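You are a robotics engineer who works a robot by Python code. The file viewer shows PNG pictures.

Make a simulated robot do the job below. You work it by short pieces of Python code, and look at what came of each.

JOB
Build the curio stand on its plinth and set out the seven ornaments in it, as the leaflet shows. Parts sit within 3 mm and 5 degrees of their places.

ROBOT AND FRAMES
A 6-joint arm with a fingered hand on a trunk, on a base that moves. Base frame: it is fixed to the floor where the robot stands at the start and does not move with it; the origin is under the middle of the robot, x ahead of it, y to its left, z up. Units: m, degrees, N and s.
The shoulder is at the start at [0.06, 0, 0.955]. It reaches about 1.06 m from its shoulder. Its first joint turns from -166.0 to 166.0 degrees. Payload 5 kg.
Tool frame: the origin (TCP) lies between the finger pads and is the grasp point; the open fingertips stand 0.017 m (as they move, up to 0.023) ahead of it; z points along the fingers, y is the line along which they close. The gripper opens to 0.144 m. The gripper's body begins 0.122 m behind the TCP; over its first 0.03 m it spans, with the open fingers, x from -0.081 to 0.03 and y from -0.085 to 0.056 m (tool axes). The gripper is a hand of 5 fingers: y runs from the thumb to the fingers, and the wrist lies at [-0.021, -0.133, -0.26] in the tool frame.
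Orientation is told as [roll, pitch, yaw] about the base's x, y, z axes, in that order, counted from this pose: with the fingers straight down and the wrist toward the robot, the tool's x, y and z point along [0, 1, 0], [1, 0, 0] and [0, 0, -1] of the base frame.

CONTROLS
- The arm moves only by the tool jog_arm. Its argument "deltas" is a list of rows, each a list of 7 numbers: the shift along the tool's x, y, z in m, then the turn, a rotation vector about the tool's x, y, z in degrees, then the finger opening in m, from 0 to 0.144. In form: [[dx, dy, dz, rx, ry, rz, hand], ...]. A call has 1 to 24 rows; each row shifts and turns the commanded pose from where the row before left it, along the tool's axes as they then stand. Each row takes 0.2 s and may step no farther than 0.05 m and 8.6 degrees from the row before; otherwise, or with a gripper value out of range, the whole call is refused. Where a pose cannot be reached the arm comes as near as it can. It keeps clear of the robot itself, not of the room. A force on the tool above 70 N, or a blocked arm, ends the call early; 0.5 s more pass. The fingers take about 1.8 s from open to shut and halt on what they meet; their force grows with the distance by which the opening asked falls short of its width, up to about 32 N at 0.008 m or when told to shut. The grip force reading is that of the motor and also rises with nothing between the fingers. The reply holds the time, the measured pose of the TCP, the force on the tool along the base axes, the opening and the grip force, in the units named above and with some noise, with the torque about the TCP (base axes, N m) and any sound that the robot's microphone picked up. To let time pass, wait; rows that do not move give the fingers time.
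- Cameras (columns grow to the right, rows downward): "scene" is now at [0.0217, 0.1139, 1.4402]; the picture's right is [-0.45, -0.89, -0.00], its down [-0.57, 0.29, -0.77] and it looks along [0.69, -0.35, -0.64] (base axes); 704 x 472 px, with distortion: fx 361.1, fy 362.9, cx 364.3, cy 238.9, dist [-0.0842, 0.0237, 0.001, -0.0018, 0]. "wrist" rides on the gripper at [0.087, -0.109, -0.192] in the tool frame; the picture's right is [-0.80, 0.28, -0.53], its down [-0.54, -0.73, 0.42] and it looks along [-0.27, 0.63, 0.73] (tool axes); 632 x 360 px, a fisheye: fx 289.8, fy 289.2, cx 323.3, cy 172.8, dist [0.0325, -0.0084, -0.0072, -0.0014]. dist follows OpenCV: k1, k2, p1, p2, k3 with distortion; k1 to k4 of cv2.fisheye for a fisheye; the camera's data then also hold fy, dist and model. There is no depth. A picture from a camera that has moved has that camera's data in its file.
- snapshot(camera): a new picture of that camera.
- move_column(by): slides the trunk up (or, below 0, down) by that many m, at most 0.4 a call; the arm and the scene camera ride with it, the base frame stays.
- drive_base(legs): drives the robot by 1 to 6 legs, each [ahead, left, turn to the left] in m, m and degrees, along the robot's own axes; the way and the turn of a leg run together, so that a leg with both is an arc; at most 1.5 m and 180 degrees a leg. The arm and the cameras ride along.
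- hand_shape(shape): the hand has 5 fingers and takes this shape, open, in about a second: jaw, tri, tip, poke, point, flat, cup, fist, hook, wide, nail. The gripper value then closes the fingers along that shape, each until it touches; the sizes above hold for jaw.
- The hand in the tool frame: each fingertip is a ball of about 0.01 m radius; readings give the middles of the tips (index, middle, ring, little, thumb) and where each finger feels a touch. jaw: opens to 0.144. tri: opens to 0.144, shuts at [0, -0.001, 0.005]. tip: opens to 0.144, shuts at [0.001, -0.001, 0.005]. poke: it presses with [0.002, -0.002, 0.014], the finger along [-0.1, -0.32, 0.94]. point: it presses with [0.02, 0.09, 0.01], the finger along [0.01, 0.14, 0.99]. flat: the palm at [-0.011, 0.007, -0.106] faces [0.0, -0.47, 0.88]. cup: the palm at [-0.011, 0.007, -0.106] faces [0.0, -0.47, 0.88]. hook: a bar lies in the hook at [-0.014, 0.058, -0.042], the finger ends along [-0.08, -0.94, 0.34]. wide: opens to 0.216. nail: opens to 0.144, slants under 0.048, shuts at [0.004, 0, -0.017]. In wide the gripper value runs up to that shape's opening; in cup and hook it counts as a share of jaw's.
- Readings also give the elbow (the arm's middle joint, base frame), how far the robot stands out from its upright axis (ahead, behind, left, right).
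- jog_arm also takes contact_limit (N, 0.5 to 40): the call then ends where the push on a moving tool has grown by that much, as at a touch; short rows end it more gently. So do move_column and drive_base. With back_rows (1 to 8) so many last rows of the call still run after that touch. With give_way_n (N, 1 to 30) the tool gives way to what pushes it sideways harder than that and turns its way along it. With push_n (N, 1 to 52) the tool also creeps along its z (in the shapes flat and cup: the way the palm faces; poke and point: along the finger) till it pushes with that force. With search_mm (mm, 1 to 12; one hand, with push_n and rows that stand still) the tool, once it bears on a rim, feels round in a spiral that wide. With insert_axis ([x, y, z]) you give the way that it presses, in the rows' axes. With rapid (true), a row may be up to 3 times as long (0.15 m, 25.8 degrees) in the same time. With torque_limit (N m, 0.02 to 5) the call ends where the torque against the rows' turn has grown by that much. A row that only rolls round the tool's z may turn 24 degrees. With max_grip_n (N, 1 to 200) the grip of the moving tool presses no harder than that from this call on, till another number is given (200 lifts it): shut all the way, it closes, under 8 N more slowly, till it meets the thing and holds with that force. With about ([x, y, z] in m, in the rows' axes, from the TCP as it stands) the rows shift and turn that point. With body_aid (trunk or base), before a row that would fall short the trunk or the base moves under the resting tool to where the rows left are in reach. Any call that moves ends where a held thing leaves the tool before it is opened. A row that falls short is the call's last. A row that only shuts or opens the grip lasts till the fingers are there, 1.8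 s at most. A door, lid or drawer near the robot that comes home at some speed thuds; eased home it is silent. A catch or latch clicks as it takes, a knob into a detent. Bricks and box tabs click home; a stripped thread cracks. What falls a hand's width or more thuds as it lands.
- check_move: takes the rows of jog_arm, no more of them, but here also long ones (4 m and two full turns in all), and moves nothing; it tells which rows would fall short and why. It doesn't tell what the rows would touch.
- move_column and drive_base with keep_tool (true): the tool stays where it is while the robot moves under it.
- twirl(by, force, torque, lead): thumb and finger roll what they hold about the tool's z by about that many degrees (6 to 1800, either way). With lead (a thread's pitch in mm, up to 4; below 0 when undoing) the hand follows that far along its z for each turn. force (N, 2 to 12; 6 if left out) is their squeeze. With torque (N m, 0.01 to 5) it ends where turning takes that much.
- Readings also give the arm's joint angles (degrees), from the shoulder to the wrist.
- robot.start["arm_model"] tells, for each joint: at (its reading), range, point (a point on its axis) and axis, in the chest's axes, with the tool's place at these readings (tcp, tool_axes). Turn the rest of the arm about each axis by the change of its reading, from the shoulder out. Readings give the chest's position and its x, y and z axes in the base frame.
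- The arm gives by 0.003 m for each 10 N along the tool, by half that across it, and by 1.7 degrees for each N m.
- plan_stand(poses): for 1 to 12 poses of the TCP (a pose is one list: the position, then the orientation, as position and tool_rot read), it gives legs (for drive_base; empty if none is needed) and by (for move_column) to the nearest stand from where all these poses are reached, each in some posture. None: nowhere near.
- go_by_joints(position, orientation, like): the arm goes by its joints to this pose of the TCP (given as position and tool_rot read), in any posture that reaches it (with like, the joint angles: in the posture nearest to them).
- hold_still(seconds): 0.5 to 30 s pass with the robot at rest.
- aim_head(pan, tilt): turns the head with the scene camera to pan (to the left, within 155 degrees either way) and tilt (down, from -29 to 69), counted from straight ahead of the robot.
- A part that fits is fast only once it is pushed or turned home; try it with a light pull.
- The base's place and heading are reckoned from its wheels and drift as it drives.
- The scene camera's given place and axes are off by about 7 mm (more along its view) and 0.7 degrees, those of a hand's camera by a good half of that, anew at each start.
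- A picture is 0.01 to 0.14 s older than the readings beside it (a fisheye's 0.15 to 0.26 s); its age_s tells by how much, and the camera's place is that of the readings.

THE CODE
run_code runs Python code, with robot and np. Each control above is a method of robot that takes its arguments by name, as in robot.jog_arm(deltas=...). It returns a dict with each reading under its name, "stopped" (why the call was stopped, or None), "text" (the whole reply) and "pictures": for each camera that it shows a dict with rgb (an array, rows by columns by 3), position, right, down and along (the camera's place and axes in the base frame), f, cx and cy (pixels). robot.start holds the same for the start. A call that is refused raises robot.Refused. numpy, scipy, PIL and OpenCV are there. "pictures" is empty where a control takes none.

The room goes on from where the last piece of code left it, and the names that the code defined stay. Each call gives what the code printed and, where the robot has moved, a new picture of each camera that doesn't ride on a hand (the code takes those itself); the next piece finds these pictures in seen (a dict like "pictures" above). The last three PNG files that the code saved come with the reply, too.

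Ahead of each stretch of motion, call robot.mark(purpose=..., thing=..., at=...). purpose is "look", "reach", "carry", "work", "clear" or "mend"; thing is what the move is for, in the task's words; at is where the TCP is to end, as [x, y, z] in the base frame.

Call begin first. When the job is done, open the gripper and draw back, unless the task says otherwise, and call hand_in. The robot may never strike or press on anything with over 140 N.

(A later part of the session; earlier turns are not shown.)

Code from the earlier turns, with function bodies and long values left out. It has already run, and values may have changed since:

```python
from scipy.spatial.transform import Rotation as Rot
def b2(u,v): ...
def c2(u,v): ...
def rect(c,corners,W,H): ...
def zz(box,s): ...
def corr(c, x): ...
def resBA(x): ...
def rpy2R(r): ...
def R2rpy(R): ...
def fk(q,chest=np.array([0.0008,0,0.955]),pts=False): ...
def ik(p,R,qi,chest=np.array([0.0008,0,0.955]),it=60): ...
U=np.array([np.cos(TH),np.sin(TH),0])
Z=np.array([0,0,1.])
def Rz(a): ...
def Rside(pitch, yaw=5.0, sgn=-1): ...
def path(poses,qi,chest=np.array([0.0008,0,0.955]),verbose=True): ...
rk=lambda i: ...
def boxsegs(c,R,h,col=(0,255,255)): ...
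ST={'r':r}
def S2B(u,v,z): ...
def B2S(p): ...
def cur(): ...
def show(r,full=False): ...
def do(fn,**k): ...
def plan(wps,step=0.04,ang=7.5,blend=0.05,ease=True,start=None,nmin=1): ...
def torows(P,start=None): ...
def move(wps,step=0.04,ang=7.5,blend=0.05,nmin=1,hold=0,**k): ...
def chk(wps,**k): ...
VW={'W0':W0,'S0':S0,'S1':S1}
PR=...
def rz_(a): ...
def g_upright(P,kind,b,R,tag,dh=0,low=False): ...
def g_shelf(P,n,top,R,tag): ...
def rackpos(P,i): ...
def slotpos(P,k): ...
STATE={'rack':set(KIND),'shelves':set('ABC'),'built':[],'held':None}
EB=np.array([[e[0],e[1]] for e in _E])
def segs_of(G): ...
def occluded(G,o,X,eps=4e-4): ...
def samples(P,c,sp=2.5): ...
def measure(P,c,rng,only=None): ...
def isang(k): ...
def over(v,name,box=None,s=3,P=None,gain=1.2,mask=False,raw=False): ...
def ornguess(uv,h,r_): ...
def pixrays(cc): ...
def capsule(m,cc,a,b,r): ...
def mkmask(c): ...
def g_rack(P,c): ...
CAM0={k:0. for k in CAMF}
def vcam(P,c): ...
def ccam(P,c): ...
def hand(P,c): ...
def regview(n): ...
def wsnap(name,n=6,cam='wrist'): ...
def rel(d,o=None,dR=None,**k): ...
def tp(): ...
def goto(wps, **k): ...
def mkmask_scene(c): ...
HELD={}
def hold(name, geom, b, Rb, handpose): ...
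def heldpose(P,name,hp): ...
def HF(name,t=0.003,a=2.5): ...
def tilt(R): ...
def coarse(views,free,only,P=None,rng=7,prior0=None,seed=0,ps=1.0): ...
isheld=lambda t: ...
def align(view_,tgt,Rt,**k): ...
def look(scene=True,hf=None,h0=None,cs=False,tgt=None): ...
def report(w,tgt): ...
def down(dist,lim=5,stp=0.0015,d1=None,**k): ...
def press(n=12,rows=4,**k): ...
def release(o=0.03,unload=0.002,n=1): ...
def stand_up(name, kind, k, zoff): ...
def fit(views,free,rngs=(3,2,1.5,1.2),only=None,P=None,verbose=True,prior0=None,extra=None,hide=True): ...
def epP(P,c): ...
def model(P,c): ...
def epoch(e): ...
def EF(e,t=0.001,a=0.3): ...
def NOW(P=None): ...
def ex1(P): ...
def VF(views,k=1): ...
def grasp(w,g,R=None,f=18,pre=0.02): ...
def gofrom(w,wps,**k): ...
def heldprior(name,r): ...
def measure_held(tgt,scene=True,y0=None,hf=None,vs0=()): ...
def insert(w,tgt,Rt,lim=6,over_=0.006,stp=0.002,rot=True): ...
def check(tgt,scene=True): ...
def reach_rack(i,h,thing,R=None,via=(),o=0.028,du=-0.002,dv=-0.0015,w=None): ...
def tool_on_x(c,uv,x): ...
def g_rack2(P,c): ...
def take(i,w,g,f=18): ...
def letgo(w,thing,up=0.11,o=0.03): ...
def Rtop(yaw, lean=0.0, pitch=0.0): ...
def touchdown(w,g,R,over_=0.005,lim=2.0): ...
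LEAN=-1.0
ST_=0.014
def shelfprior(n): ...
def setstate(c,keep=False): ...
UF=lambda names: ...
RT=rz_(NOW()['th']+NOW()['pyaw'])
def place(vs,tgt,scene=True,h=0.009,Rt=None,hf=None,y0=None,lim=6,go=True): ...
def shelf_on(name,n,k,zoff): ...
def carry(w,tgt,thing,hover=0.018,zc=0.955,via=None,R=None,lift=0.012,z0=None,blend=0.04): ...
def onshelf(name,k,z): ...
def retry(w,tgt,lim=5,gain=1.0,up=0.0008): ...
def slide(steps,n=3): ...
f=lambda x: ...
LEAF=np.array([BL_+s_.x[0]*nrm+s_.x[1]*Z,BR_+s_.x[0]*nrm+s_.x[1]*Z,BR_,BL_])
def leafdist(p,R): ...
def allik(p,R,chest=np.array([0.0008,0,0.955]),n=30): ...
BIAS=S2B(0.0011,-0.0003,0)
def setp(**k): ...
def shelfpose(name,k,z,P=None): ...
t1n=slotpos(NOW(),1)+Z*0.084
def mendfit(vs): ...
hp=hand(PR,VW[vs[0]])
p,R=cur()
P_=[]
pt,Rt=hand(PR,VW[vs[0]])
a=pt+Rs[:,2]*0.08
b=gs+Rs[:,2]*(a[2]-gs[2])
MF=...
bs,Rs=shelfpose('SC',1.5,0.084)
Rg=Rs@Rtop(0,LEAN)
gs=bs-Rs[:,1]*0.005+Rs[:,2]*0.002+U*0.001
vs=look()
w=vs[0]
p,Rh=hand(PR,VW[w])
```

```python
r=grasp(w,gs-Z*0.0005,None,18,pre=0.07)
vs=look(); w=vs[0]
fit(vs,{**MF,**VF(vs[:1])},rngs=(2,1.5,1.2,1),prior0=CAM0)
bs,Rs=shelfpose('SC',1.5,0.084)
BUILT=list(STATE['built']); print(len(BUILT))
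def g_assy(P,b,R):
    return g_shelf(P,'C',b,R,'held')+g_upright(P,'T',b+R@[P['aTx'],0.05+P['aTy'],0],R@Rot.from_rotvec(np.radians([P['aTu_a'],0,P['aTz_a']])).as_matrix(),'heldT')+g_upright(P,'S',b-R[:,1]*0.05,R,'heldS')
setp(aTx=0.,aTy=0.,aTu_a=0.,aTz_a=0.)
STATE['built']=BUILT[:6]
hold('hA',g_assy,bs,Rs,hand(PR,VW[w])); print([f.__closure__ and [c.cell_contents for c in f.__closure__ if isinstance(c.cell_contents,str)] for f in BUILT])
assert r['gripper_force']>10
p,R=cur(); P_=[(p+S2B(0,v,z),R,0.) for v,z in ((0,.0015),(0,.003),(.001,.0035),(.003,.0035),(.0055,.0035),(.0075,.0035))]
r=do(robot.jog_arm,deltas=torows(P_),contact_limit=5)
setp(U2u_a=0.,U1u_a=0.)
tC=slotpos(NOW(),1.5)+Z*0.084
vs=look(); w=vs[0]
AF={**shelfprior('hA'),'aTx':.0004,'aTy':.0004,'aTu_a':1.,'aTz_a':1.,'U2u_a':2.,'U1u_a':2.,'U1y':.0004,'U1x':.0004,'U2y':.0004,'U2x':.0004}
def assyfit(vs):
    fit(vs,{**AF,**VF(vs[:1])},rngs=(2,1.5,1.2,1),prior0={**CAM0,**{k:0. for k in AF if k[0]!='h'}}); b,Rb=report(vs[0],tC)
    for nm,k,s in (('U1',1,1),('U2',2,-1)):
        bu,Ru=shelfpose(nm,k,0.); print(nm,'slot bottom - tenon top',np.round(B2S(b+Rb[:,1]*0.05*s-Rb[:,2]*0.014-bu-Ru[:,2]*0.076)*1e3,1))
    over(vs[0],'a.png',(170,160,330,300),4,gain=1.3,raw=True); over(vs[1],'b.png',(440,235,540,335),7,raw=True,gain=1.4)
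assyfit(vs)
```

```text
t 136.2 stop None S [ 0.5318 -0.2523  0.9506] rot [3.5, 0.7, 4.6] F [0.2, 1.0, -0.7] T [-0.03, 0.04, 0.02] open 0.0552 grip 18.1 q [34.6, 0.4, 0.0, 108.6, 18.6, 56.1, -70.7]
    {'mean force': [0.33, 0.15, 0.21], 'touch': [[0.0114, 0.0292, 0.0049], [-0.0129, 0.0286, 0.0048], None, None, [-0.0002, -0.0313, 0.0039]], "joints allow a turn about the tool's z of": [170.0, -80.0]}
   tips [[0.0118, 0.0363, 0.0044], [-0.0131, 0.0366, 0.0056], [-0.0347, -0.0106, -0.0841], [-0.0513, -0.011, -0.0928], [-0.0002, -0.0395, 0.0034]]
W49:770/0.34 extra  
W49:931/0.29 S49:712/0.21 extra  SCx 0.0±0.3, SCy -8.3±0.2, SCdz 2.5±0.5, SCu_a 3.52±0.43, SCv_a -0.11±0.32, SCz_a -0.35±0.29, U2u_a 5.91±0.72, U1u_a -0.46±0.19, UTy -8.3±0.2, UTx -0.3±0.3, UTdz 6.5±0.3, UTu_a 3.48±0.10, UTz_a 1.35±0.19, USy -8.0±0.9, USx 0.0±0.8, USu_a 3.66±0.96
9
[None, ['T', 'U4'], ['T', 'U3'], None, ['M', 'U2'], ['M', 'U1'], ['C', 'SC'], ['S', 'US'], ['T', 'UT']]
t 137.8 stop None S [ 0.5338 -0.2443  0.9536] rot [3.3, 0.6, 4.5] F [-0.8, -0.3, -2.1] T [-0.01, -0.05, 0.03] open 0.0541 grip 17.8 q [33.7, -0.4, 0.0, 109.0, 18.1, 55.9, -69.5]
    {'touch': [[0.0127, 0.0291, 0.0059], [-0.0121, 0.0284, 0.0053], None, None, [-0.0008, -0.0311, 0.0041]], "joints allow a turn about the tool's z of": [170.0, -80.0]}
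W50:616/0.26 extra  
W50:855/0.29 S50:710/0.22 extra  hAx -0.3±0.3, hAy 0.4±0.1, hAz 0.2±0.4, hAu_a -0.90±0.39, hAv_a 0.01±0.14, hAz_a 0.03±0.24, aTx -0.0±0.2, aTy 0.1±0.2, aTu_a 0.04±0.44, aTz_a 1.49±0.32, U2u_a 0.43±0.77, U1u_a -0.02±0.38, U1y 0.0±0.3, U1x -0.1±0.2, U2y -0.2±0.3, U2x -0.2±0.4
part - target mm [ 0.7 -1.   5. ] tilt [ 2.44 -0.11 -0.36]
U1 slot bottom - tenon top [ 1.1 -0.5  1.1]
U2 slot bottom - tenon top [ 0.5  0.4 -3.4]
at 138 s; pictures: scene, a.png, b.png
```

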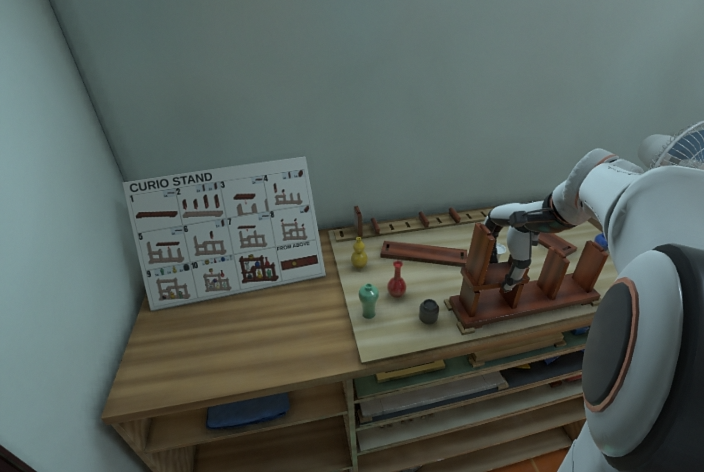

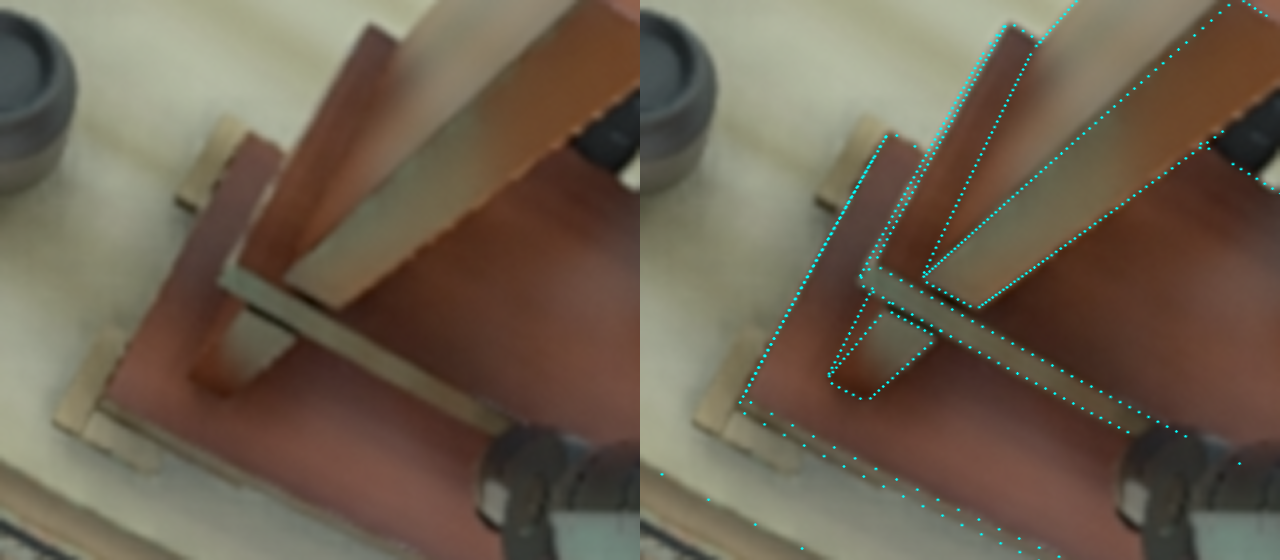

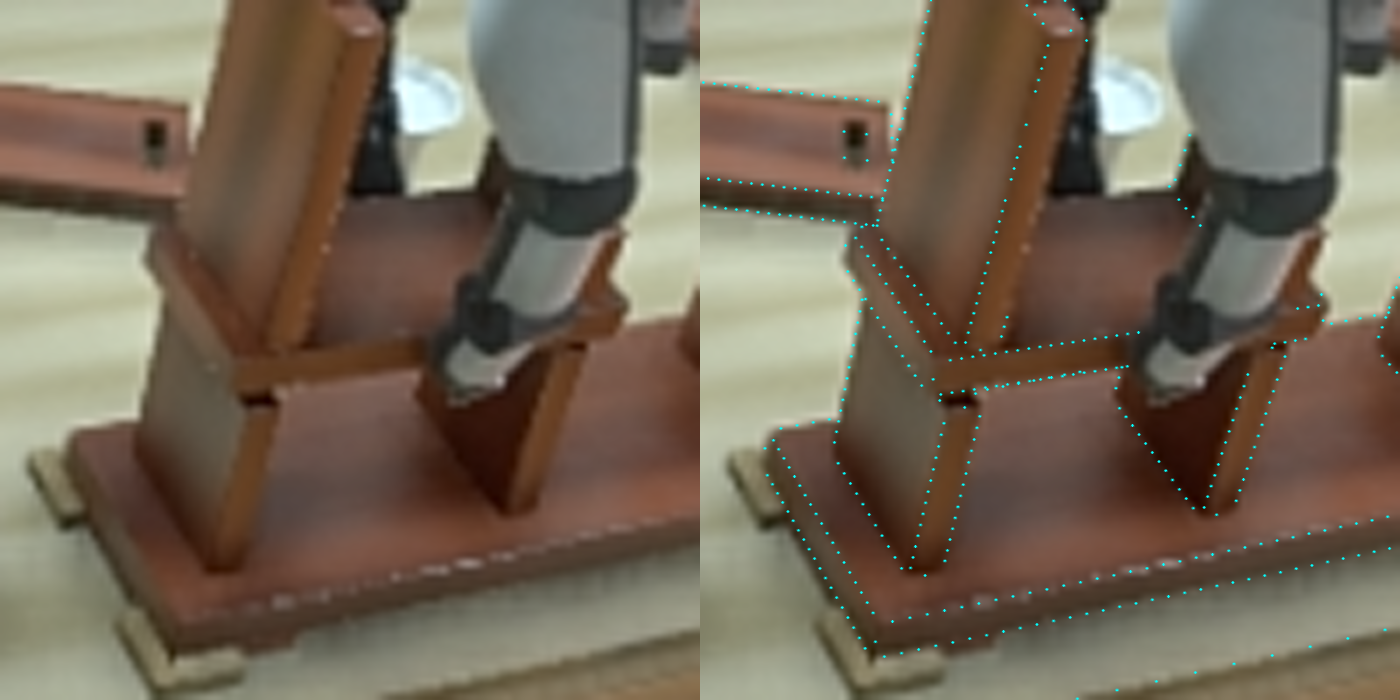

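```python
hp=hand(PR,VW[w]); b,Rb=heldpose(PR,'hA',hp); p,R=cur(); rv=Rot.from_matrix(RT@Rb.T).as_rotvec(); tg=tC+S2B(0.0006,-0.0003,0); P_=[]
for t,z in ((.25,0.0045),(.5,.0038),(.75,.003),(1,.002),(1,0),(1,-.002),(1,-.004),(1,-.006)):
    dR=Rot.from_rotvec(rv*t).as_matrix(); q=b+(tg-b)*min(1,2*t); q[2]=tC[2]+z; P_.append((p+q+dR@(hp[0]-b)-hp[0],dR@R,0.))
r=do(robot.jog_arm,deltas=torows(P_),contact_limit=5)
vs=look(); w=vs[0]; assyfit(vs)
```

```text
t 140.1 stop stopped in row 8: the force on the tool changed by as much as was asked; the commanded pose now lies on the row's line, as far along as the tool got S [ 0.5319 -0.2428  0.9476] rot [1.2, 0.6, 5.0] F [0.9, -0.2, -0.2] T [-0.05, 0.02, 0.03] open 0.0542 grip 18.3 q [32.8, -1.2, 0.0, 110.6, 17.8, 53.1, -69.0]
    {'touch': [[0.0138, 0.0286, 0.006], [-0.0118, 0.0295, 0.005], None, None, [0.0001, -0.0311, 0.004]], "joints allow a turn about the tool's z of": [180.0, -90.0], 'stopped in row 8': "the force on the tool changed by as much as was asked; the commanded pose now lies on the row's line, as far along as the tool got"}
W51:598/0.27 extra  
W51:913/0.29 S51:681/0.21 extra  hAx -0.3±0.3, hAy 0.4±0.1, hAz 0.5±0.5, hAu_a -0.54±0.46, hAv_a 0.12±0.12, hAz_a 0.20±0.25, aTx -0.1±0.2, aTy -0.0±0.2, aTu_a -0.57±0.48, aTz_a 1.56±0.30, U2u_a 0.40±0.83, U1u_a 0.56±0.46, U1y -0.0±0.3, U1x -0.1±0.4, U2y -0.2±0.3, U2x -0.1±0.4
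part - target mm [-0.6  0.2 -0.3] tilt [0.76 0.   0.23]
U1 slot bottom - tenon top [-0.9  1.2 -5.6]
U2 slot bottom - tenon top [-0.5  1.1 -7.2]
at 140 s; pictures: scene, a.png, b.png
```

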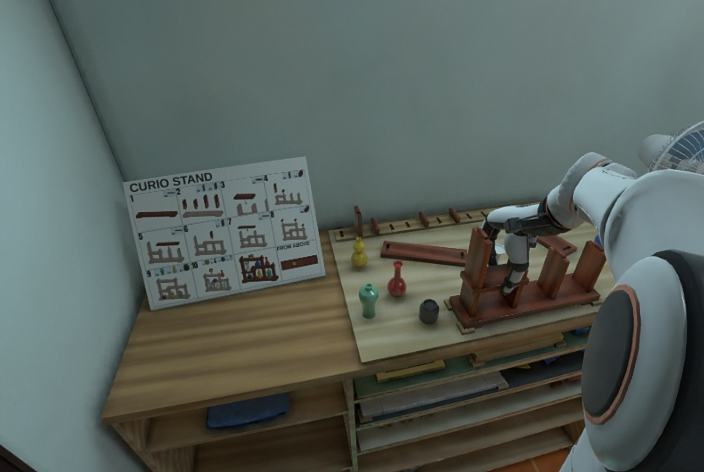

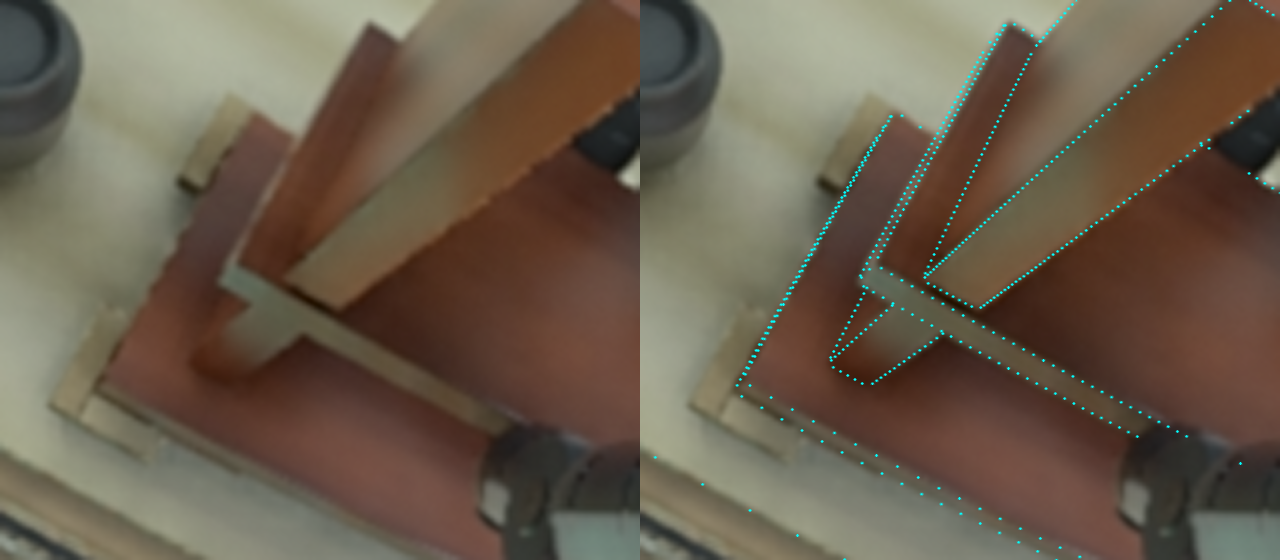

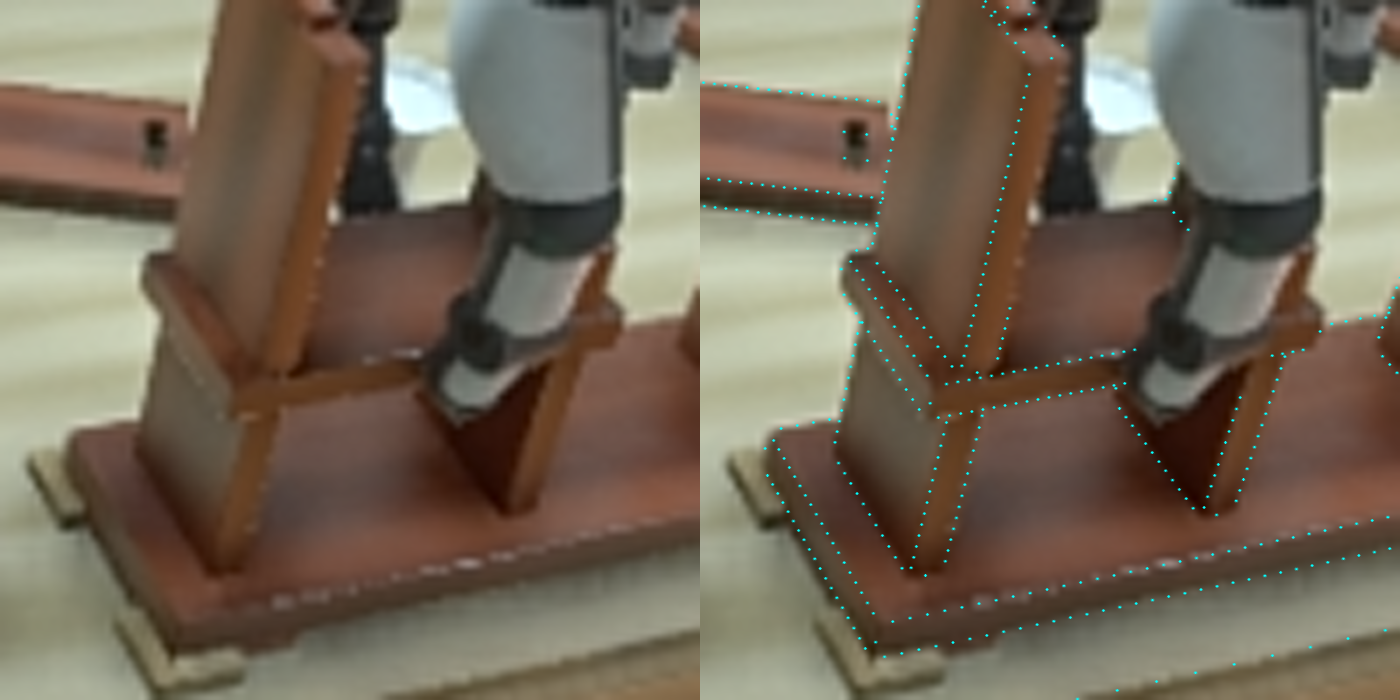

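```python
cB=S2B(PR['Bu'],PR['Bv'],PR['zm']+0.016); RgB=Rtop(5+PR['Byaw'],LEAN)
cA=S2B(PR['Au'],PR['Av'],PR['zm']+0.016); RgA=Rtop(5+PR['Ayaw'],LEAN)
for dz in (0,0.08,0.16):
    ch=np.array([0.0008,0,0.955+dz]); print('trunk',dz)
    for nm,p_,R_ in (('B',cB,RgB),('B+',cB+Z*.05,RgB),('B++',cB+Z*.10,RgB),('A',cA,RgA),('A+',cA+Z*.1,RgA)):
        print('  ',nm,[o for o in allik(p_,R_,ch,10) if o[5]>0])
print(robot.plan_stand(poses=[list(map(float,np.r_[cB+Z*z,R2rpy(RgB)])) for z in (0,0.05)])['text'])
```

```text
trunk 0
   B []
   B+ []
   B++ []
   A [[8, 27, 0, 87, -22, 36, 11]]
   A+ [[8, 23, 0, 79, -22, 50, 3]]
trunk 0.08
   B []
   B+ []
   B++ []
   A [[8, 32, 0, 91, -24, 25, 19]]
   A+ [[8, 26, 0, 86, -22, 38, 9]]
trunk 0.16
   B []
   B+ []
   B++ []
   A [[8, 39, 0, 93, -31, 16, 31]]
   A+ [[8, 31, 0, 91, -23, 28, 16]]
legs: [[0.15, -0.3, 0.0]]
by: 0.0
at 140 s; pictures: scene
```

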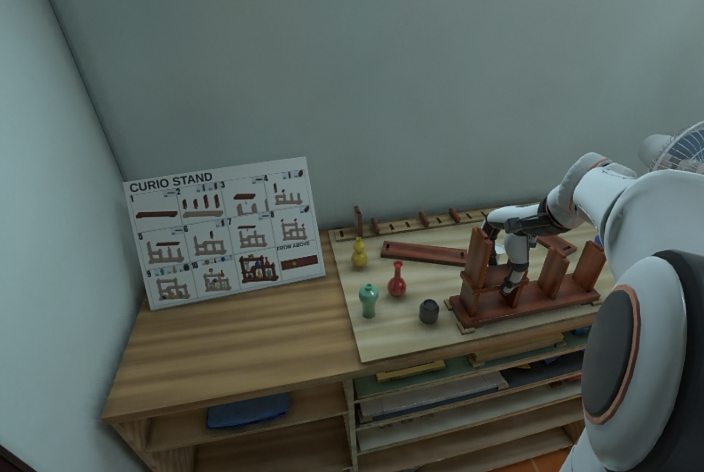

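```python
def reach(p_,R_,ch,q=(25,55,0,30,-35,70,20)):
    q,e=ik(p_,R_,q,ch,150); return '%s %.3f'%(np.round(q).astype(int).tolist(),e)
eB=rz_(5+PR['Byaw'])[:,1]; print(eB,RgB[:,0])
for pit in (0,6,10):
  for off in (0,0.02):
    for dz in (0,0.15):
        R_=Rtop(5+PR['Byaw'],LEAN,pit); print('pitch',pit,np.round(R_[:,2],2),'off',off,'trunk',dz,reach(cB-eB*off,R_,np.array([0,0,0.955+dz])),reach(cB-eB*off+Z*.04,R_,np.array([0,0,0.955+dz])))
for bx,by in ((0.05,0),(0.08,0),(0,-0.15),(0.04,-0.12),(0.06,-0.15)):
    print('base',bx,by,reach(cB,RgB,np.array([bx,by,0.955])),reach(cB+Z*.06,RgB,np.array([bx,by,0.955])))
# the other way round: thumb on the right
for dz in (0,0.15): print(allik(cB,Rtop(185+PR['Byaw'],LEAN),np.array([0,0,0.955+dz]),10))
```

```text
[0.9235 0.3835 0.    ] [0.9235 0.3835 0.    ]
pitch 0 [-0.01  0.02 -1.  ] off 0 trunk 0 [27, 77, 0, 2, -48, 86, 17] 0.019 [27, 74, 0, 2, -48, 89, 15] 0.027
pitch 0 [-0.01  0.02 -1.  ] off 0 trunk 0.15 [27, 83, 0, 12, -45, 69, 30] 0.002 [27, 82, 0, 8, -46, 74, 26] 0.004
pitch 0 [-0.01  0.02 -1.  ] off 0.02 trunk 0 [28, 75, 0, 6, -47, 85, 17] 0.007 [28, 73, 0, 3, -48, 89, 14] 0.016
pitch 0 [-0.01  0.02 -1.  ] off 0.02 trunk 0.15 [28, 73, 0, 30, -45, 60, 36] 0.000 [28, 71, 0, 29, -44, 64, 33] 0.000
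pitch 6 [ 0.09  0.06 -0.99] off 0 trunk 0 [29, 72, 0, 12, -41, 77, 22] 0.001 [29, 74, 0, 2, -43, 85, 17] 0.011
pitch 6 [ 0.09  0.06 -0.99] off 0 trunk 0.15 [29, 71, 0, 34, -39, 53, 40] 0.000 [29, 69, 0, 33, -39, 57, 37] 0.000
pitch 6 [ 0.09  0.06 -0.99] off 0.02 trunk 0 [30, 62, 0, 30, -39, 67, 28] 0.000 [30, 66, 0, 17, -41, 78, 21] 0.000
pitch 6 [ 0.09  0.06 -0.99] off 0.02 trunk 0.15 [30, 67, 0, 42, -39, 48, 42] 0.000 [30, 64, 0, 41, -38, 52, 39] 0.000
pitch 10 [ 0.15  0.08 -0.98] off 0 trunk 0 [30, 62, 0, 30, -35, 64, 30] 0.000 [30, 67, 0, 16, -37, 75, 23] 0.000
pitch 10 [ 0.15  0.08 -0.98] off 0 trunk 0.15 [30, 67, 0, 42, -35, 45, 44] 0.000 [30, 65, 0, 41, -35, 49, 40] 0.000
pitch 10 [ 0.15  0.08 -0.98] off 0.02 trunk 0 [31, 57, 0, 39, -34, 59, 32] 0.000 [31, 58, 0, 32, -35, 66, 27] 0.000
pitch 10 [ 0.15  0.08 -0.98] off 0.02 trunk 0.15 [31, 64, 0, 48, -35, 42, 45] 0.000 [31, 61, 0, 47, -34, 45, 42] 0.000
base 0.05 0 [29, 56, 0, 40, -44, 67, 29] 0.000 [29, 58, 0, 28, -46, 78, 21] 0.000
base 0.08 0 [30, 48, 0, 53, -43, 61, 33] 0.000 [30, 48, 0, 46, -44, 69, 26] 0.000
base 0 -0.15 [16, 52, 0, 46, -51, 72, 42] 0.000 [16, 53, 0, 37, -53, 81, 34] 0.000
base 0.04 -0.12 [20, 45, 0, 58, -50, 64, 44] 0.000 [20, 44, 0, 52, -50, 72, 37] 0.000
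base 0.06 -0.15 [18, 39, 0, 68, -51, 62, 49] 0.000 [18, 38, 0, 62, -51, 69, 42] 0.000
[]
[]
at 140 s; pictures: none, as the robot has not moved
```

```python
def handspheres(o,shape='tri'):
    t=o/2+0.0105; S=[]
    def chain(a,b,n,nm):
        for s in np.linspace(0,1,n): S.append((nm,)+tuple(np.array(a)*(1-s)+np.array(b)*s))
    for nm,x in ((('index',0.012),('middle',-0.012)) if shape=='tri' else (('index',0.001),)):
        xb=0.012 if nm=='index' else -0.012
        S.append((nm+'tip',x,t,.0055,.009))
        for d in (-.003,.003): S.append((nm+'tip',x+d,t+.003,.0095,.008))
        dip=(x*.8+xb*.2,t+.016,-.007,.0105); pip=(x*.4+xb*.6,t*.6+.033,-.038,.012); chain((x,t,.0055,.009),dip,3,nm); chain(dip,pip,4,nm); chain(pip,(xb,.036,-.088,.017),5,nm)
    for nm,x,dz in ((() if shape=='tri' else (('middle',-.012,.002),))+(('ring',-.036,0),('little',-.057,-.009))):
        chain((x,.033,-.088+dz,.015),(x,.005,-.052+dz,.012),4,nm); chain((x,.005,-.052+dz,.012),(x,-.02,-.068+dz,.011),3,nm)
    S.append(('thumbtip',0,-t,.004,.009))
    for d in (-.003,.003): S.append(('thumbtip',d,-t-.005,.009,.008))
    ip=(0,-t-.010,-.018,.0115); mc=(0,-t*.62-.035,-.070,.015); chain((0,-t,.004,.009),ip,3,'thumb'); chain(ip,mc,6,'thumb'); chain(mc,(0,-t*.3-.029,-.097,.023),3,'thumb'); S.append(('thumb',0,-.028,-.125,.024))
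    for x in (.012,-.013,-.037,-.06): chain((x,.033,-.097,.021),(x*.75-.005,-.045,-.165,.029),5,'palm')
    chain((-.021,-.075,-.185,.042),(-.021,-.133,-.26,.046),4,'wrist'); S.append(('cam',.087,-.109,-.192,.02)); chain((.087,-.109,-.192,.012),(.01,-.11,-.225,.012),4,'cam')
    return [s[0] for s in S],np.array([s[1:] for s in S])
def obstacles(skip=()):
    st=dict(STATE); st['held']=None; G=[g for g in model(PR,{'state':st}) if g[0]=='box' and g[4] not in skip]; Rm=rz_(PR['th'])
    G.append(('box',S2B(0.70,-0.1,PR['zm']-0.4),Rm,np.array([0.25,0.66,0.4]),'table',0)); G.append(('box',S2B(1.05,0,1.),Rm,np.array([0.10,2,1.]),'wall',0))
    e1=LEAF[2]-LEAF[3]; e2=LEAF[0]-LEAF[3]; Rl=np.c_[e1/np.linalg.norm(e1),e2/np.linalg.norm(e2),np.zeros(3)]; Rl[:,2]=np.cross(Rl[:,0],Rl[:,1])
    G.append(('box',LEAF.mean(0),Rl,np.array([np.linalg.norm(e1)/2,np.linalg.norm(e2)/2,.004]),'leaflet',0))
    G.append(('box',S2B(0.76,-0.93,1.0),Rm,np.array([0.11,0.11,0.2]),'fan',0))
    for n,(b,h,r_) in STATE['orn'].items():
        if n not in skip: G.append(('cyl',b,np.eye(3),np.array([r_,r_,h]),n,0))
    return G
def sdf(g,X):
    if g[0]=='cyl': d=X-g[1]; q=np.c_[np.hypot(d[:,0],d[:,1])-g[3][0],np.abs(d[:,2]-g[3][2]/2)-g[3][2]/2]
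    else: q=np.abs((X-g[1])@g[2])-g[3]
    return np.linalg.norm(np.maximum(q,0),axis=1)+np.minimum(q.max(1),0)
def CH(): return np.array(ST['r']['chest position'])
def clear(P,q=None,chest=None,skip=(),shape='tri',load=None,thr=0.012,quiet=False):
    """P: list of (p,R,o) true poses. load: spheres (tool frame) of a held thing."""
    q=np.array(ST['r']['joint angles'] if q is None else q,float); chest=CH() if chest is None else chest; G=obstacles(skip); best={}; em=0; qs=[]
    for i,(p,R,o) in enumerate(P):
        q,e=ik(p,R,q,chest,80); em=max(em,e); qs.append(q); nm,S=handspheres(o,shape); nm=list(nm)
        if load is not None: S=np.r_[S,load]; nm+=['load']*len(load)
        X=p+S[:,:3]@R.T; rr=list(S[:,3]); L=fk(q,chest,True)[2]
        for a,b,r_,n_ in ((1,3,.058,'upperarm'),(3,4,.055,'forearm'),(4,5,.046,'forearm'),(5,6,.047,'wristjoint')):
            X=np.r_[X,np.linspace(L[a],L[b],10)]; rr+=[r_]*10; nm+=[n_]*10
        rr=np.array(rr)
        for g in G:
            d=sdf(g,X)-rr
            for j in np.where(d<thr)[0]:
                k=(nm[j],g[4])
                if k not in best or d[j]<best[k][0]: best[k]=(d[j],i)
    qs=np.array(qs)
    if not quiet: print('n',len(P),'ik err %.4f'%em,'q end',np.round(q).astype(int),'q4 %d..%d q6 %d..%d'%(qs[:,3].min(),qs[:,3].max(),qs[:,5].min(),qs[:,5].max()),'max step %d'%(np.abs(np.diff(qs,axis=0)).max() if len(qs)>1 else 0),'|',', '.join('%s/%s %.0f@%d'%(k[0],k[1],v[0]*1e3,v[1]) for k,v in sorted(best.items(),key=lambda kv:kv[1][0])))
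    return q,best,em
def loadspheres(geoms,hp,r_=0.004):
    p,R=hp; X=[]
    for g in geoms:
        if g[0]=='box':
            for a,b in (EB*np.maximum(g[3]-r_,0))@g[2].T+g[1]: X+=list(np.linspace(a,b,max(2,int(np.linalg.norm(b-a)/0.015))))
    X=(np.array(X)-p)@R; return np.c_[X,np.full(len(X),r_)]
STATE['built']=BUILT; STATE['held']=None
for k in PR:
    if k[:2] in ('SC','US','UT','U1','U2') : PR[k]=0.
PR['UTz_a']=1.5
ph,Rh=hand(PR,VW[w]); ch2=CH()+Z*0.15
RgB=Rtop(5+PR['Byaw'],LEAN,5); cB=S2B(PR['Bu'],PR['Bv'],PR['zm']+0.017)-eB*0.004
ST['o']=0.076
q_,_,_=clear([(ph+Z*z,Rh,.076) for z in np.linspace(0,.15,8)])
wpsB=[(S2B(0.70,-0.46,1.06),Rot.from_rotvec(Rot.from_matrix(RgB@Rh.T).as_rotvec()*0.8).as_matrix()@Rh,0.076),(cB+Z*0.03,RgB,0.074)]
q_,_,_=clear(plan(wpsB,start=(ph+Z*.15,Rh),blend=.08)+[(cB,RgB,0.074)],chest=ch2,skip=('B',))
ST['o']=0.0
```

```text
n 8 ik err 0.0000 q end [ 33  -3   0  91   3  75 -64] q4 91..110 q6 52..75 max step 3 | thumbtip/SC 9@0, thumb/SC 9@0, ring/USt 9@0, middletip/SC 11@0, middle/SC 11@0, indextip/SC 11@0, index/SC 11@0
n 15 ik err 0.0000 q end [ 29  70   0  35 -40  54  40] q4 34..108 q6 40..56 max step 12 | middletip/table -3@14, indextip/table -1@14, middle/table 1@14, thumbtip/table 1@14, index/table 3@14, thumb/table 5@14
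at 140 s; pictures: none, as the robot has not moved
```

```python
LB=-0.3; RgB=Rtop(5+PR['Byaw'],LB,2); cB=S2B(PR['Bu'],PR['Bv'],PR['zm']+0.0172)-eB*0.012
print(reach(cB,RgB,CH()+Z*.16),reach(cB+Z*.03,RgB,CH()+Z*.16))
robot.mark(purpose='clear',thing='short shelf',at=list(ph+Z*0.16))
release(0.076,unload=0)
r=do(robot.move_column,by=0.16); print(r['chest position'],r['trunk travel left (down, up)'])
vs=look(); over(vs[1],'b.png',(420,230,620,400),6)
fit(vs,{**VF(vs[:1]),**{k:v/2 for k,v in MF.items()}},rngs=(1.5,1.2,1),prior0=CAM0)
```

```text
[28, 71, 0, 34, -44, 55, 40] 0.000 [28, 69, 0, 34, -43, 58, 38] 0.000
t 141.8 stop None S [ 0.5318 -0.2429  0.9477] rot [1.2, 0.7, 4.9] F [0.0, 0.7, 0.5] T [-0.01, 0.01, 0.0] open 0.076 grip 0.1 q [32.8, -1.2, 0.0, 110.6, 17.7, 53.1, -68.9]
    {'mean force': [-0.05, -0.01, -0.02], "joints allow a turn about the tool's z of": [180.0, -90.0]}
t 144.3 stop None S [ 0.5323 -0.2436  1.1066] rot [0.8, 0.8, 5.1] F [0.1, -0.2, 0.1] T [-0.04, 0.01, -0.02] open 0.0761 grip 0.1 q [32.6, -1.3, 0.0, 110.8, 17.3, 52.7, -68.5]
[-0.0001, -0.0007, 1.1142] [-0.524, 0.066]
W52:886/0.34 extra  
W52:885/0.26 S52:742/0.21 extra  SCx -0.7±0.2, SCy -0.2±0.3, SCdz -0.4±0.4, SCu_a -0.07±0.32, SCv_a -0.02±0.20, SCz_a -0.07±0.25, U2u_a 0.56±0.60, U1u_a -0.05±0.70, UTy 0.0±0.3, UTx -0.3±0.3, UTdz -0.1±0.4, UTu_a -0.12±0.15, UTz_a 1.57±0.27, USy 0.4±0.3, USx -0.3±0.3, USu_a -0.13±0.43
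at 144 s; pictures: scene, b.png
```

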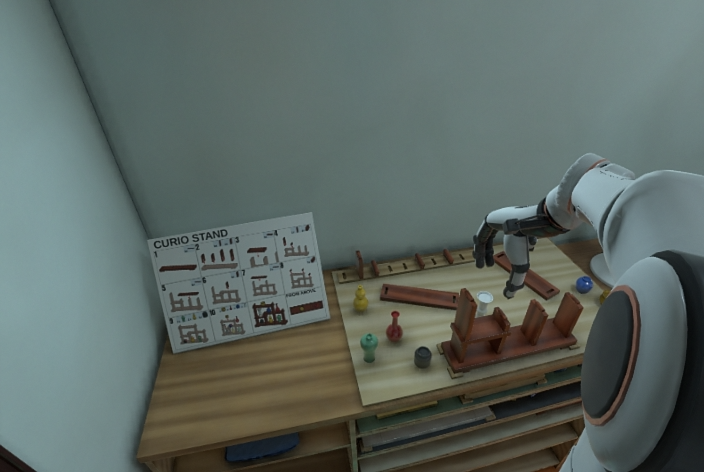

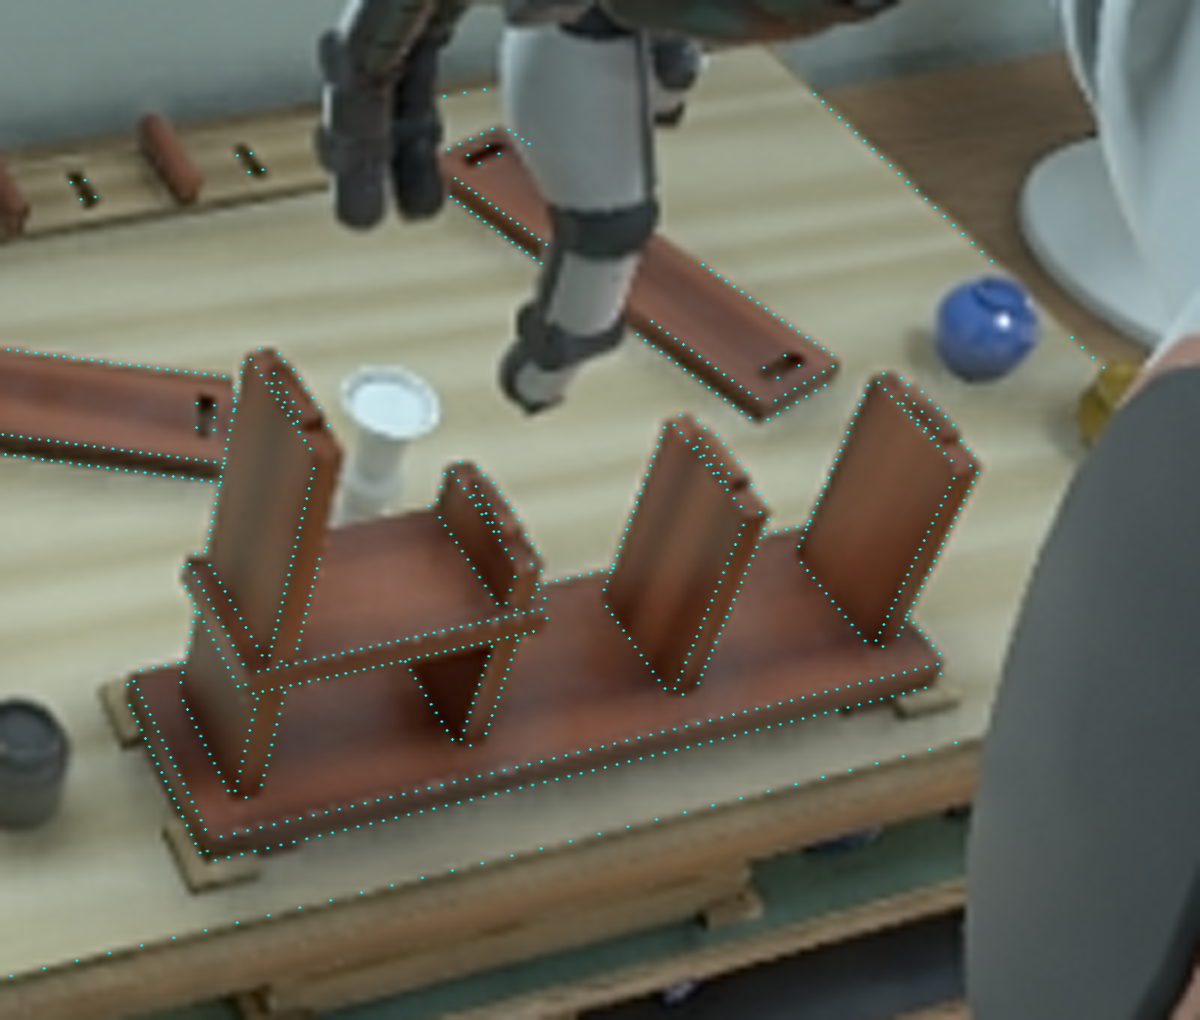

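```python
w=vs[0]; ph,Rh=hand(PR,VW[w])
robot.mark(purpose='reach',thing='middle shelf',at=list(cB))
wpsB=[(S2B(0.71,-0.47,1.04),Rot.from_rotvec(Rot.from_matrix(RgB@Rh.T).as_rotvec()*0.85).as_matrix()@Rh,0.076),(cB+Z*0.03,RgB,0.074)]
clear(plan(wpsB,start=(ph,Rh),blend=.1),skip=('B',))
r=gofrom(w,wpsB,blend=0.1)
vs=look(); w=vs[0]; fit(vs,{**VF(vs[:1]),'Bu':.001,'Bv':.001,'Byaw':.3},rngs=(1.2,1),prior0=CAM0)
RgB=Rtop(5+PR['Byaw'],LB,2); cB=S2B(PR['Bu'],PR['Bv'],PR['zm']+0.0172)-eB*0.012
p,Rh=hand(PR,VW[w]); print('hand - aim',np.round(B2S(p-cB)*1e3,1),np.round(B2S(np.degrees(Rot.from_matrix(Rh@RgB.T).as_rotvec())),2),r['chest position'])
over(w,'a.png',(100,60,450,360),3,gain=1.3)
```

```text
n 14 ik err 0.0000 q end [ 28  70   0  33 -43  58  37] q4 32..109 q6 38..58 max step 13 | 
t 147.6 stop None S [ 0.7598 -0.5354  0.8869] rot [2.0, 0.6, -67.2] F [-0.3, -0.1, 0.9] T [-0.02, -0.01, 0.0] open 0.0753 grip 0.0 q [28.3, 69.2, 0.0, 33.8, -43.0, 57.9, 37.1]
    {"joints allow a turn about the tool's z of": [10.0, -60.0]}
    err mm [-0.2 -1.6 -0. ] deg [0.27 0.18 0.13]
W53:297/0.42 extra  
W53:300/0.36 S53:524/0.19 extra  Bu 772.7±0.2, Bv -529.3±0.3, Byaw -72.45±0.15
hand - aim [ 0.5 -0.5 28.8] [0.25 0.2  0.22] [0.0034, -0.0007, 1.1136]
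at 148 s; pictures: scene, a.png
```

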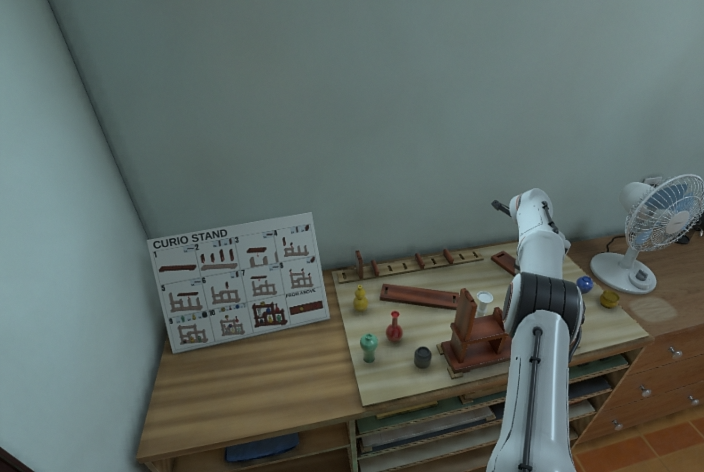

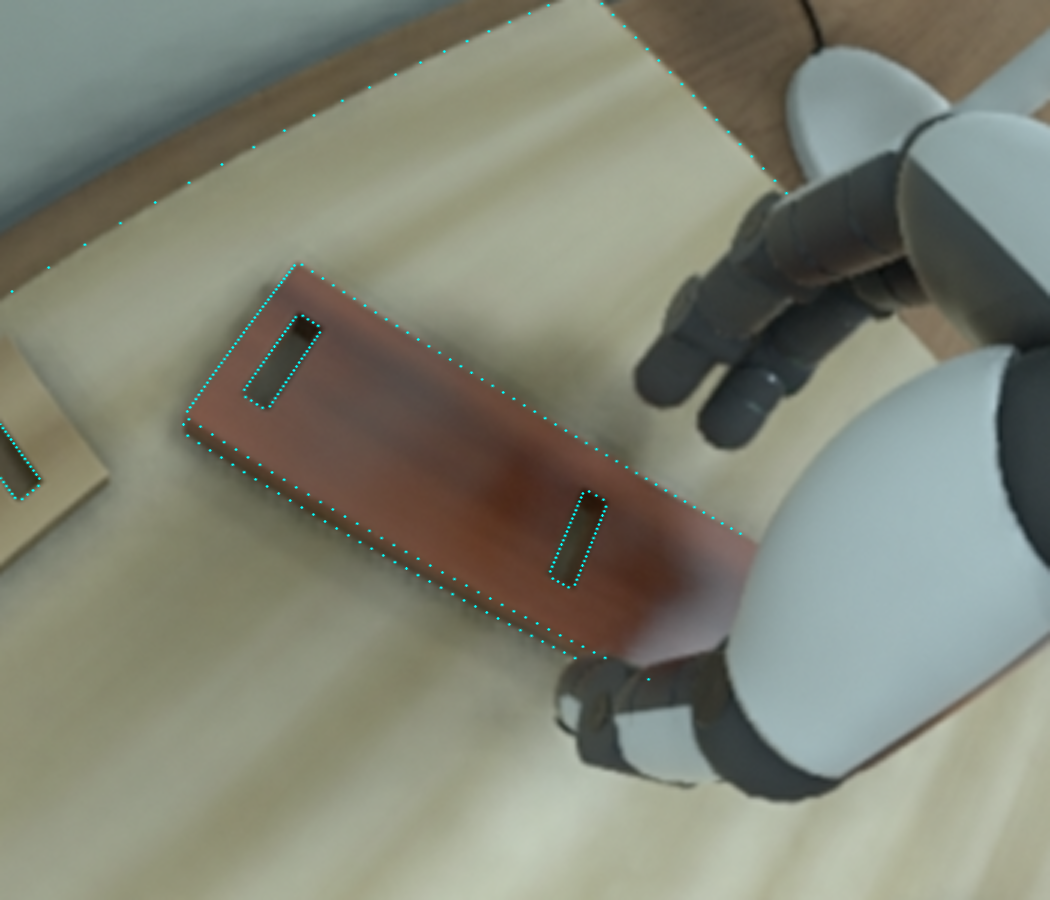

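```python
cB=cB+RgB[:,1]*0.0008
w=touchdown(w,cB,RgB); over(w,'a.png',(150,100,420,330),4,gain=1.3)
```

```text
t 150.1 stop stopped in row 10: the force on the tool changed by as much as was asked; the commanded pose now lies on the row's line, as far along as the tool got S [ 0.7617 -0.5353  0.8557] rot [2.3, 0.1, -67.7] F [0.1, -0.1, 1.0] T [-0.04, 0.01, 0.04] open 0.0753 grip 0.0 q [28.2, 70.8, 0.0, 35.1, -43.7, 54.6, 40.9]
    {'touch': [None, [-0.0174, 0.0455, 0.0173], None, None, None], "joints allow a turn about the tool's z of": [10.0, -60.0], 'stopped in row 10': "the force on the tool changed by as much as was asked; the commanded pose now lies on the row's line, as far along as the tool got"}
W54:323/0.37 extra  
hand - aim [ 0.6 -0.2  0.5] [-0.09 -0.21 -0.23] [[0.0127, 0.0481, 0.0059], [-0.0117, 0.0474, 0.0052], [-0.0356, -0.0095, -0.0784], [-0.0521, -0.0117, -0.0878], [-0.0004, -0.0482, 0.0033]]
at 150 s; pictures: scene, a.png
```

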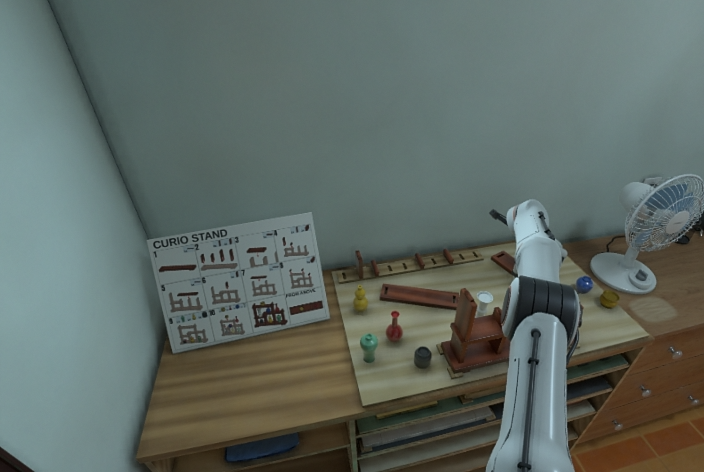

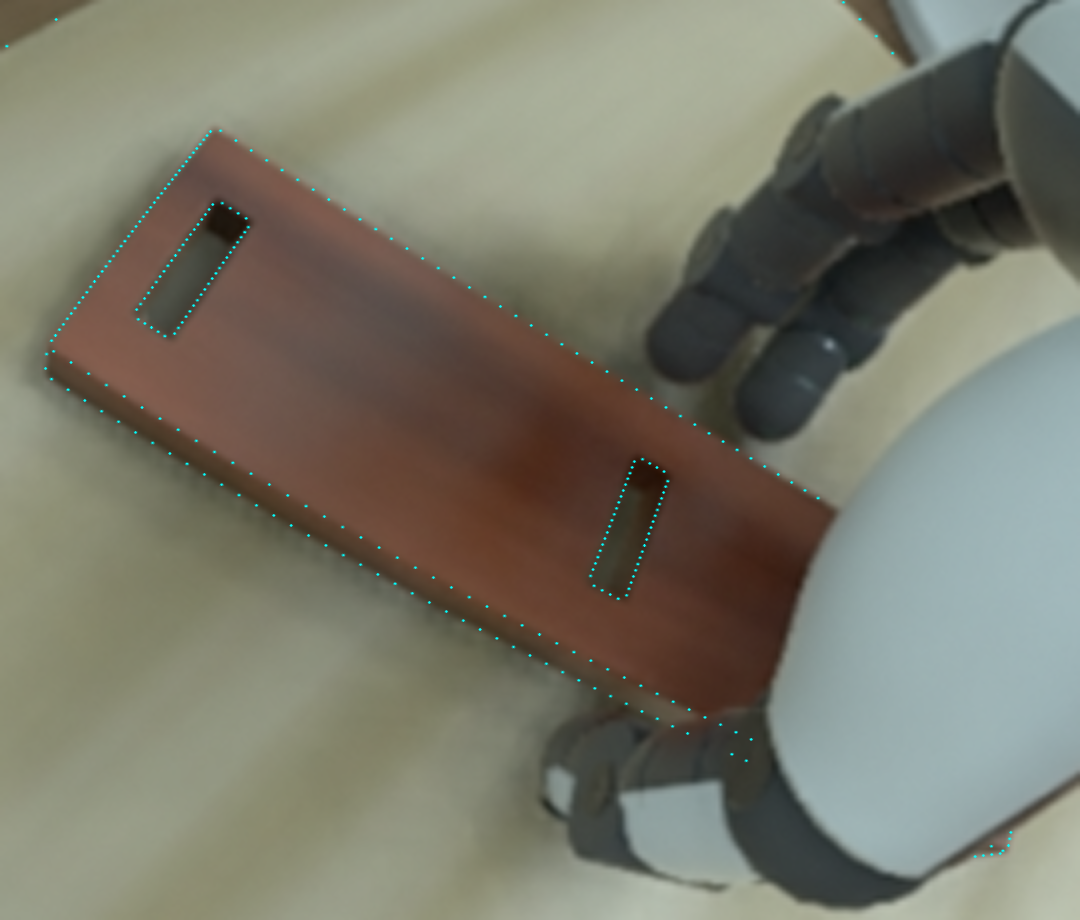

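```python
p,Rc=cur(); R2=Rc@Rot.from_euler('x',-0.6,degrees=True).as_matrix(); q=p-Z*0.0005; ST['o']=0.0
r=do(robot.jog_arm,deltas=torows([(q,R2,0.072),(q,R2,0.0),(q,R2,0.0)]),max_grip_n=20); print(r['fingertips'])
STATE['shelves'].discard('B'); w=look(scene=False)[0]; hp=hand(PR,VW[w])
hold('hB',lambda P,b,R:g_shelf(P,'B',b,R,'held'),S2B(PR['Bu'],PR['Bv'],PR['sz']),rz_(5+PR['Byaw']),hp); setstate(VW[w])
fit([w],{**shelfprior('hB'),**VF([w])},rngs=(2,1.2,1),prior0=CAM0); print(HELD['hB'][1].T@HELD['hB'][0])
over(w,'a.png',(150,100,420,330),4,gain=1.3)
def carryplan(w,tgt,Rpart,via,hover,lift=0.012,blend=0.04,fr=None):
    ph,Rh=hand(PR,VW[w]); b,Rb=heldpose(PR,STATE['hname'],(ph,Rh)); rv=Rot.from_matrix(Rpart@Rb.T).as_rotvec()
    W_=list(via)+[tgt+Z*hover]; cum=np.r_[0,np.cumsum(np.linalg.norm(np.diff(W_[:-1],axis=0),axis=1))]; fr=fr or list(cum/cum[-1])+[1]; wps=[]
    for x,f in zip(W_,fr): dR=Rot.from_rotvec(rv*f).as_matrix(); wps.append((x+dR@(ph-b),dR@Rh,ST['o']))
    return [(ph+Z*lift*.3,Rh,ST['o']),(ph+Z*lift,Rh,ST['o'])]+plan(wps,blend=blend,start=(ph+Z*lift,Rh))
def run(w,P,**k):
    st=hand(PR,VW[w]) if isinstance(w,str) else w; rows=torows(P,start=st)
    for i in range(0,len(rows),24):
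        ck=robot.check_move(deltas=rows[i:i+24])['text']
        if not ck.startswith('every row'): print(ck); raise RuntimeError('reach')
        r=do(robot.jog_arm,deltas=rows[i:i+24],**k)
        if r['stopped']: break
    ST['o']=P[-1][2]; return r
tB=slotpos(NOW(),3)+Z*0.124; b,Rb=heldpose(PR,'hB',hp)
PB=carryplan(w,tB,RT,[b+Z*0.06,S2B(0.72,-0.50,1.025),tB+Z*0.05],0.02,fr=[0,0.3,1,1])
ld=loadspheres(STATE['held'](PR,VW[w]),hp)
_=clear([(p_,R_,0.056) for p_,R_,_ in PB],load=ld,thr=0.02)
```

```text
t 152.0 stop None S [ 0.7592 -0.5346  0.8565] rot [2.4, -0.3, -67.7] F [0.0, -0.2, 0.5] T [0.01, 0.04, 0.04] open 0.0554 grip 20.3 q [28.1, 69.8, 0.0, 37.2, -44.3, 53.1, 42.6]
    {'mean force': [0.09, -0.56, -0.1], 'touch': [[0.0122, 0.031, 0.0056], [-0.0116, 0.0305, 0.0046], None, None, [0.0009, -0.029, 0.0044]], "joints allow a turn about the tool's z of": [10.0, -60.0]}
[[0.0114, 0.0375, 0.0059], [-0.0119, 0.0389, 0.0049], [-0.0347, -0.007, -0.0939], [-0.0532, -0.0067, -0.0996], [0.0006, -0.0367, 0.0043]]
W55:120/0.46 extra  
W55:304/0.30 extra  hBx 1.2±0.2, hBy -0.4±0.2, hBz 0.6±0.3, hBu_a 0.53±0.35, hBv_a 0.25±0.64, hBz_a 0.58±0.17
[-0.0009  0.0121 -0.0035]
n 15 ik err 0.0000 q end [ 47  20   0  99  29  53 -91] q4 36..98 q6 38..55 max step 16 | middletip/table 3@0, thumbtip/table 4@0, load/table 4@0, indextip/table 4@0, middle/table 6@0, index/table 7@0, thumb/table 8@0, load/USt 17@14, load/U4t 17@14, load/U3t 19@14
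at 152 s; pictures: scene, a.png
```

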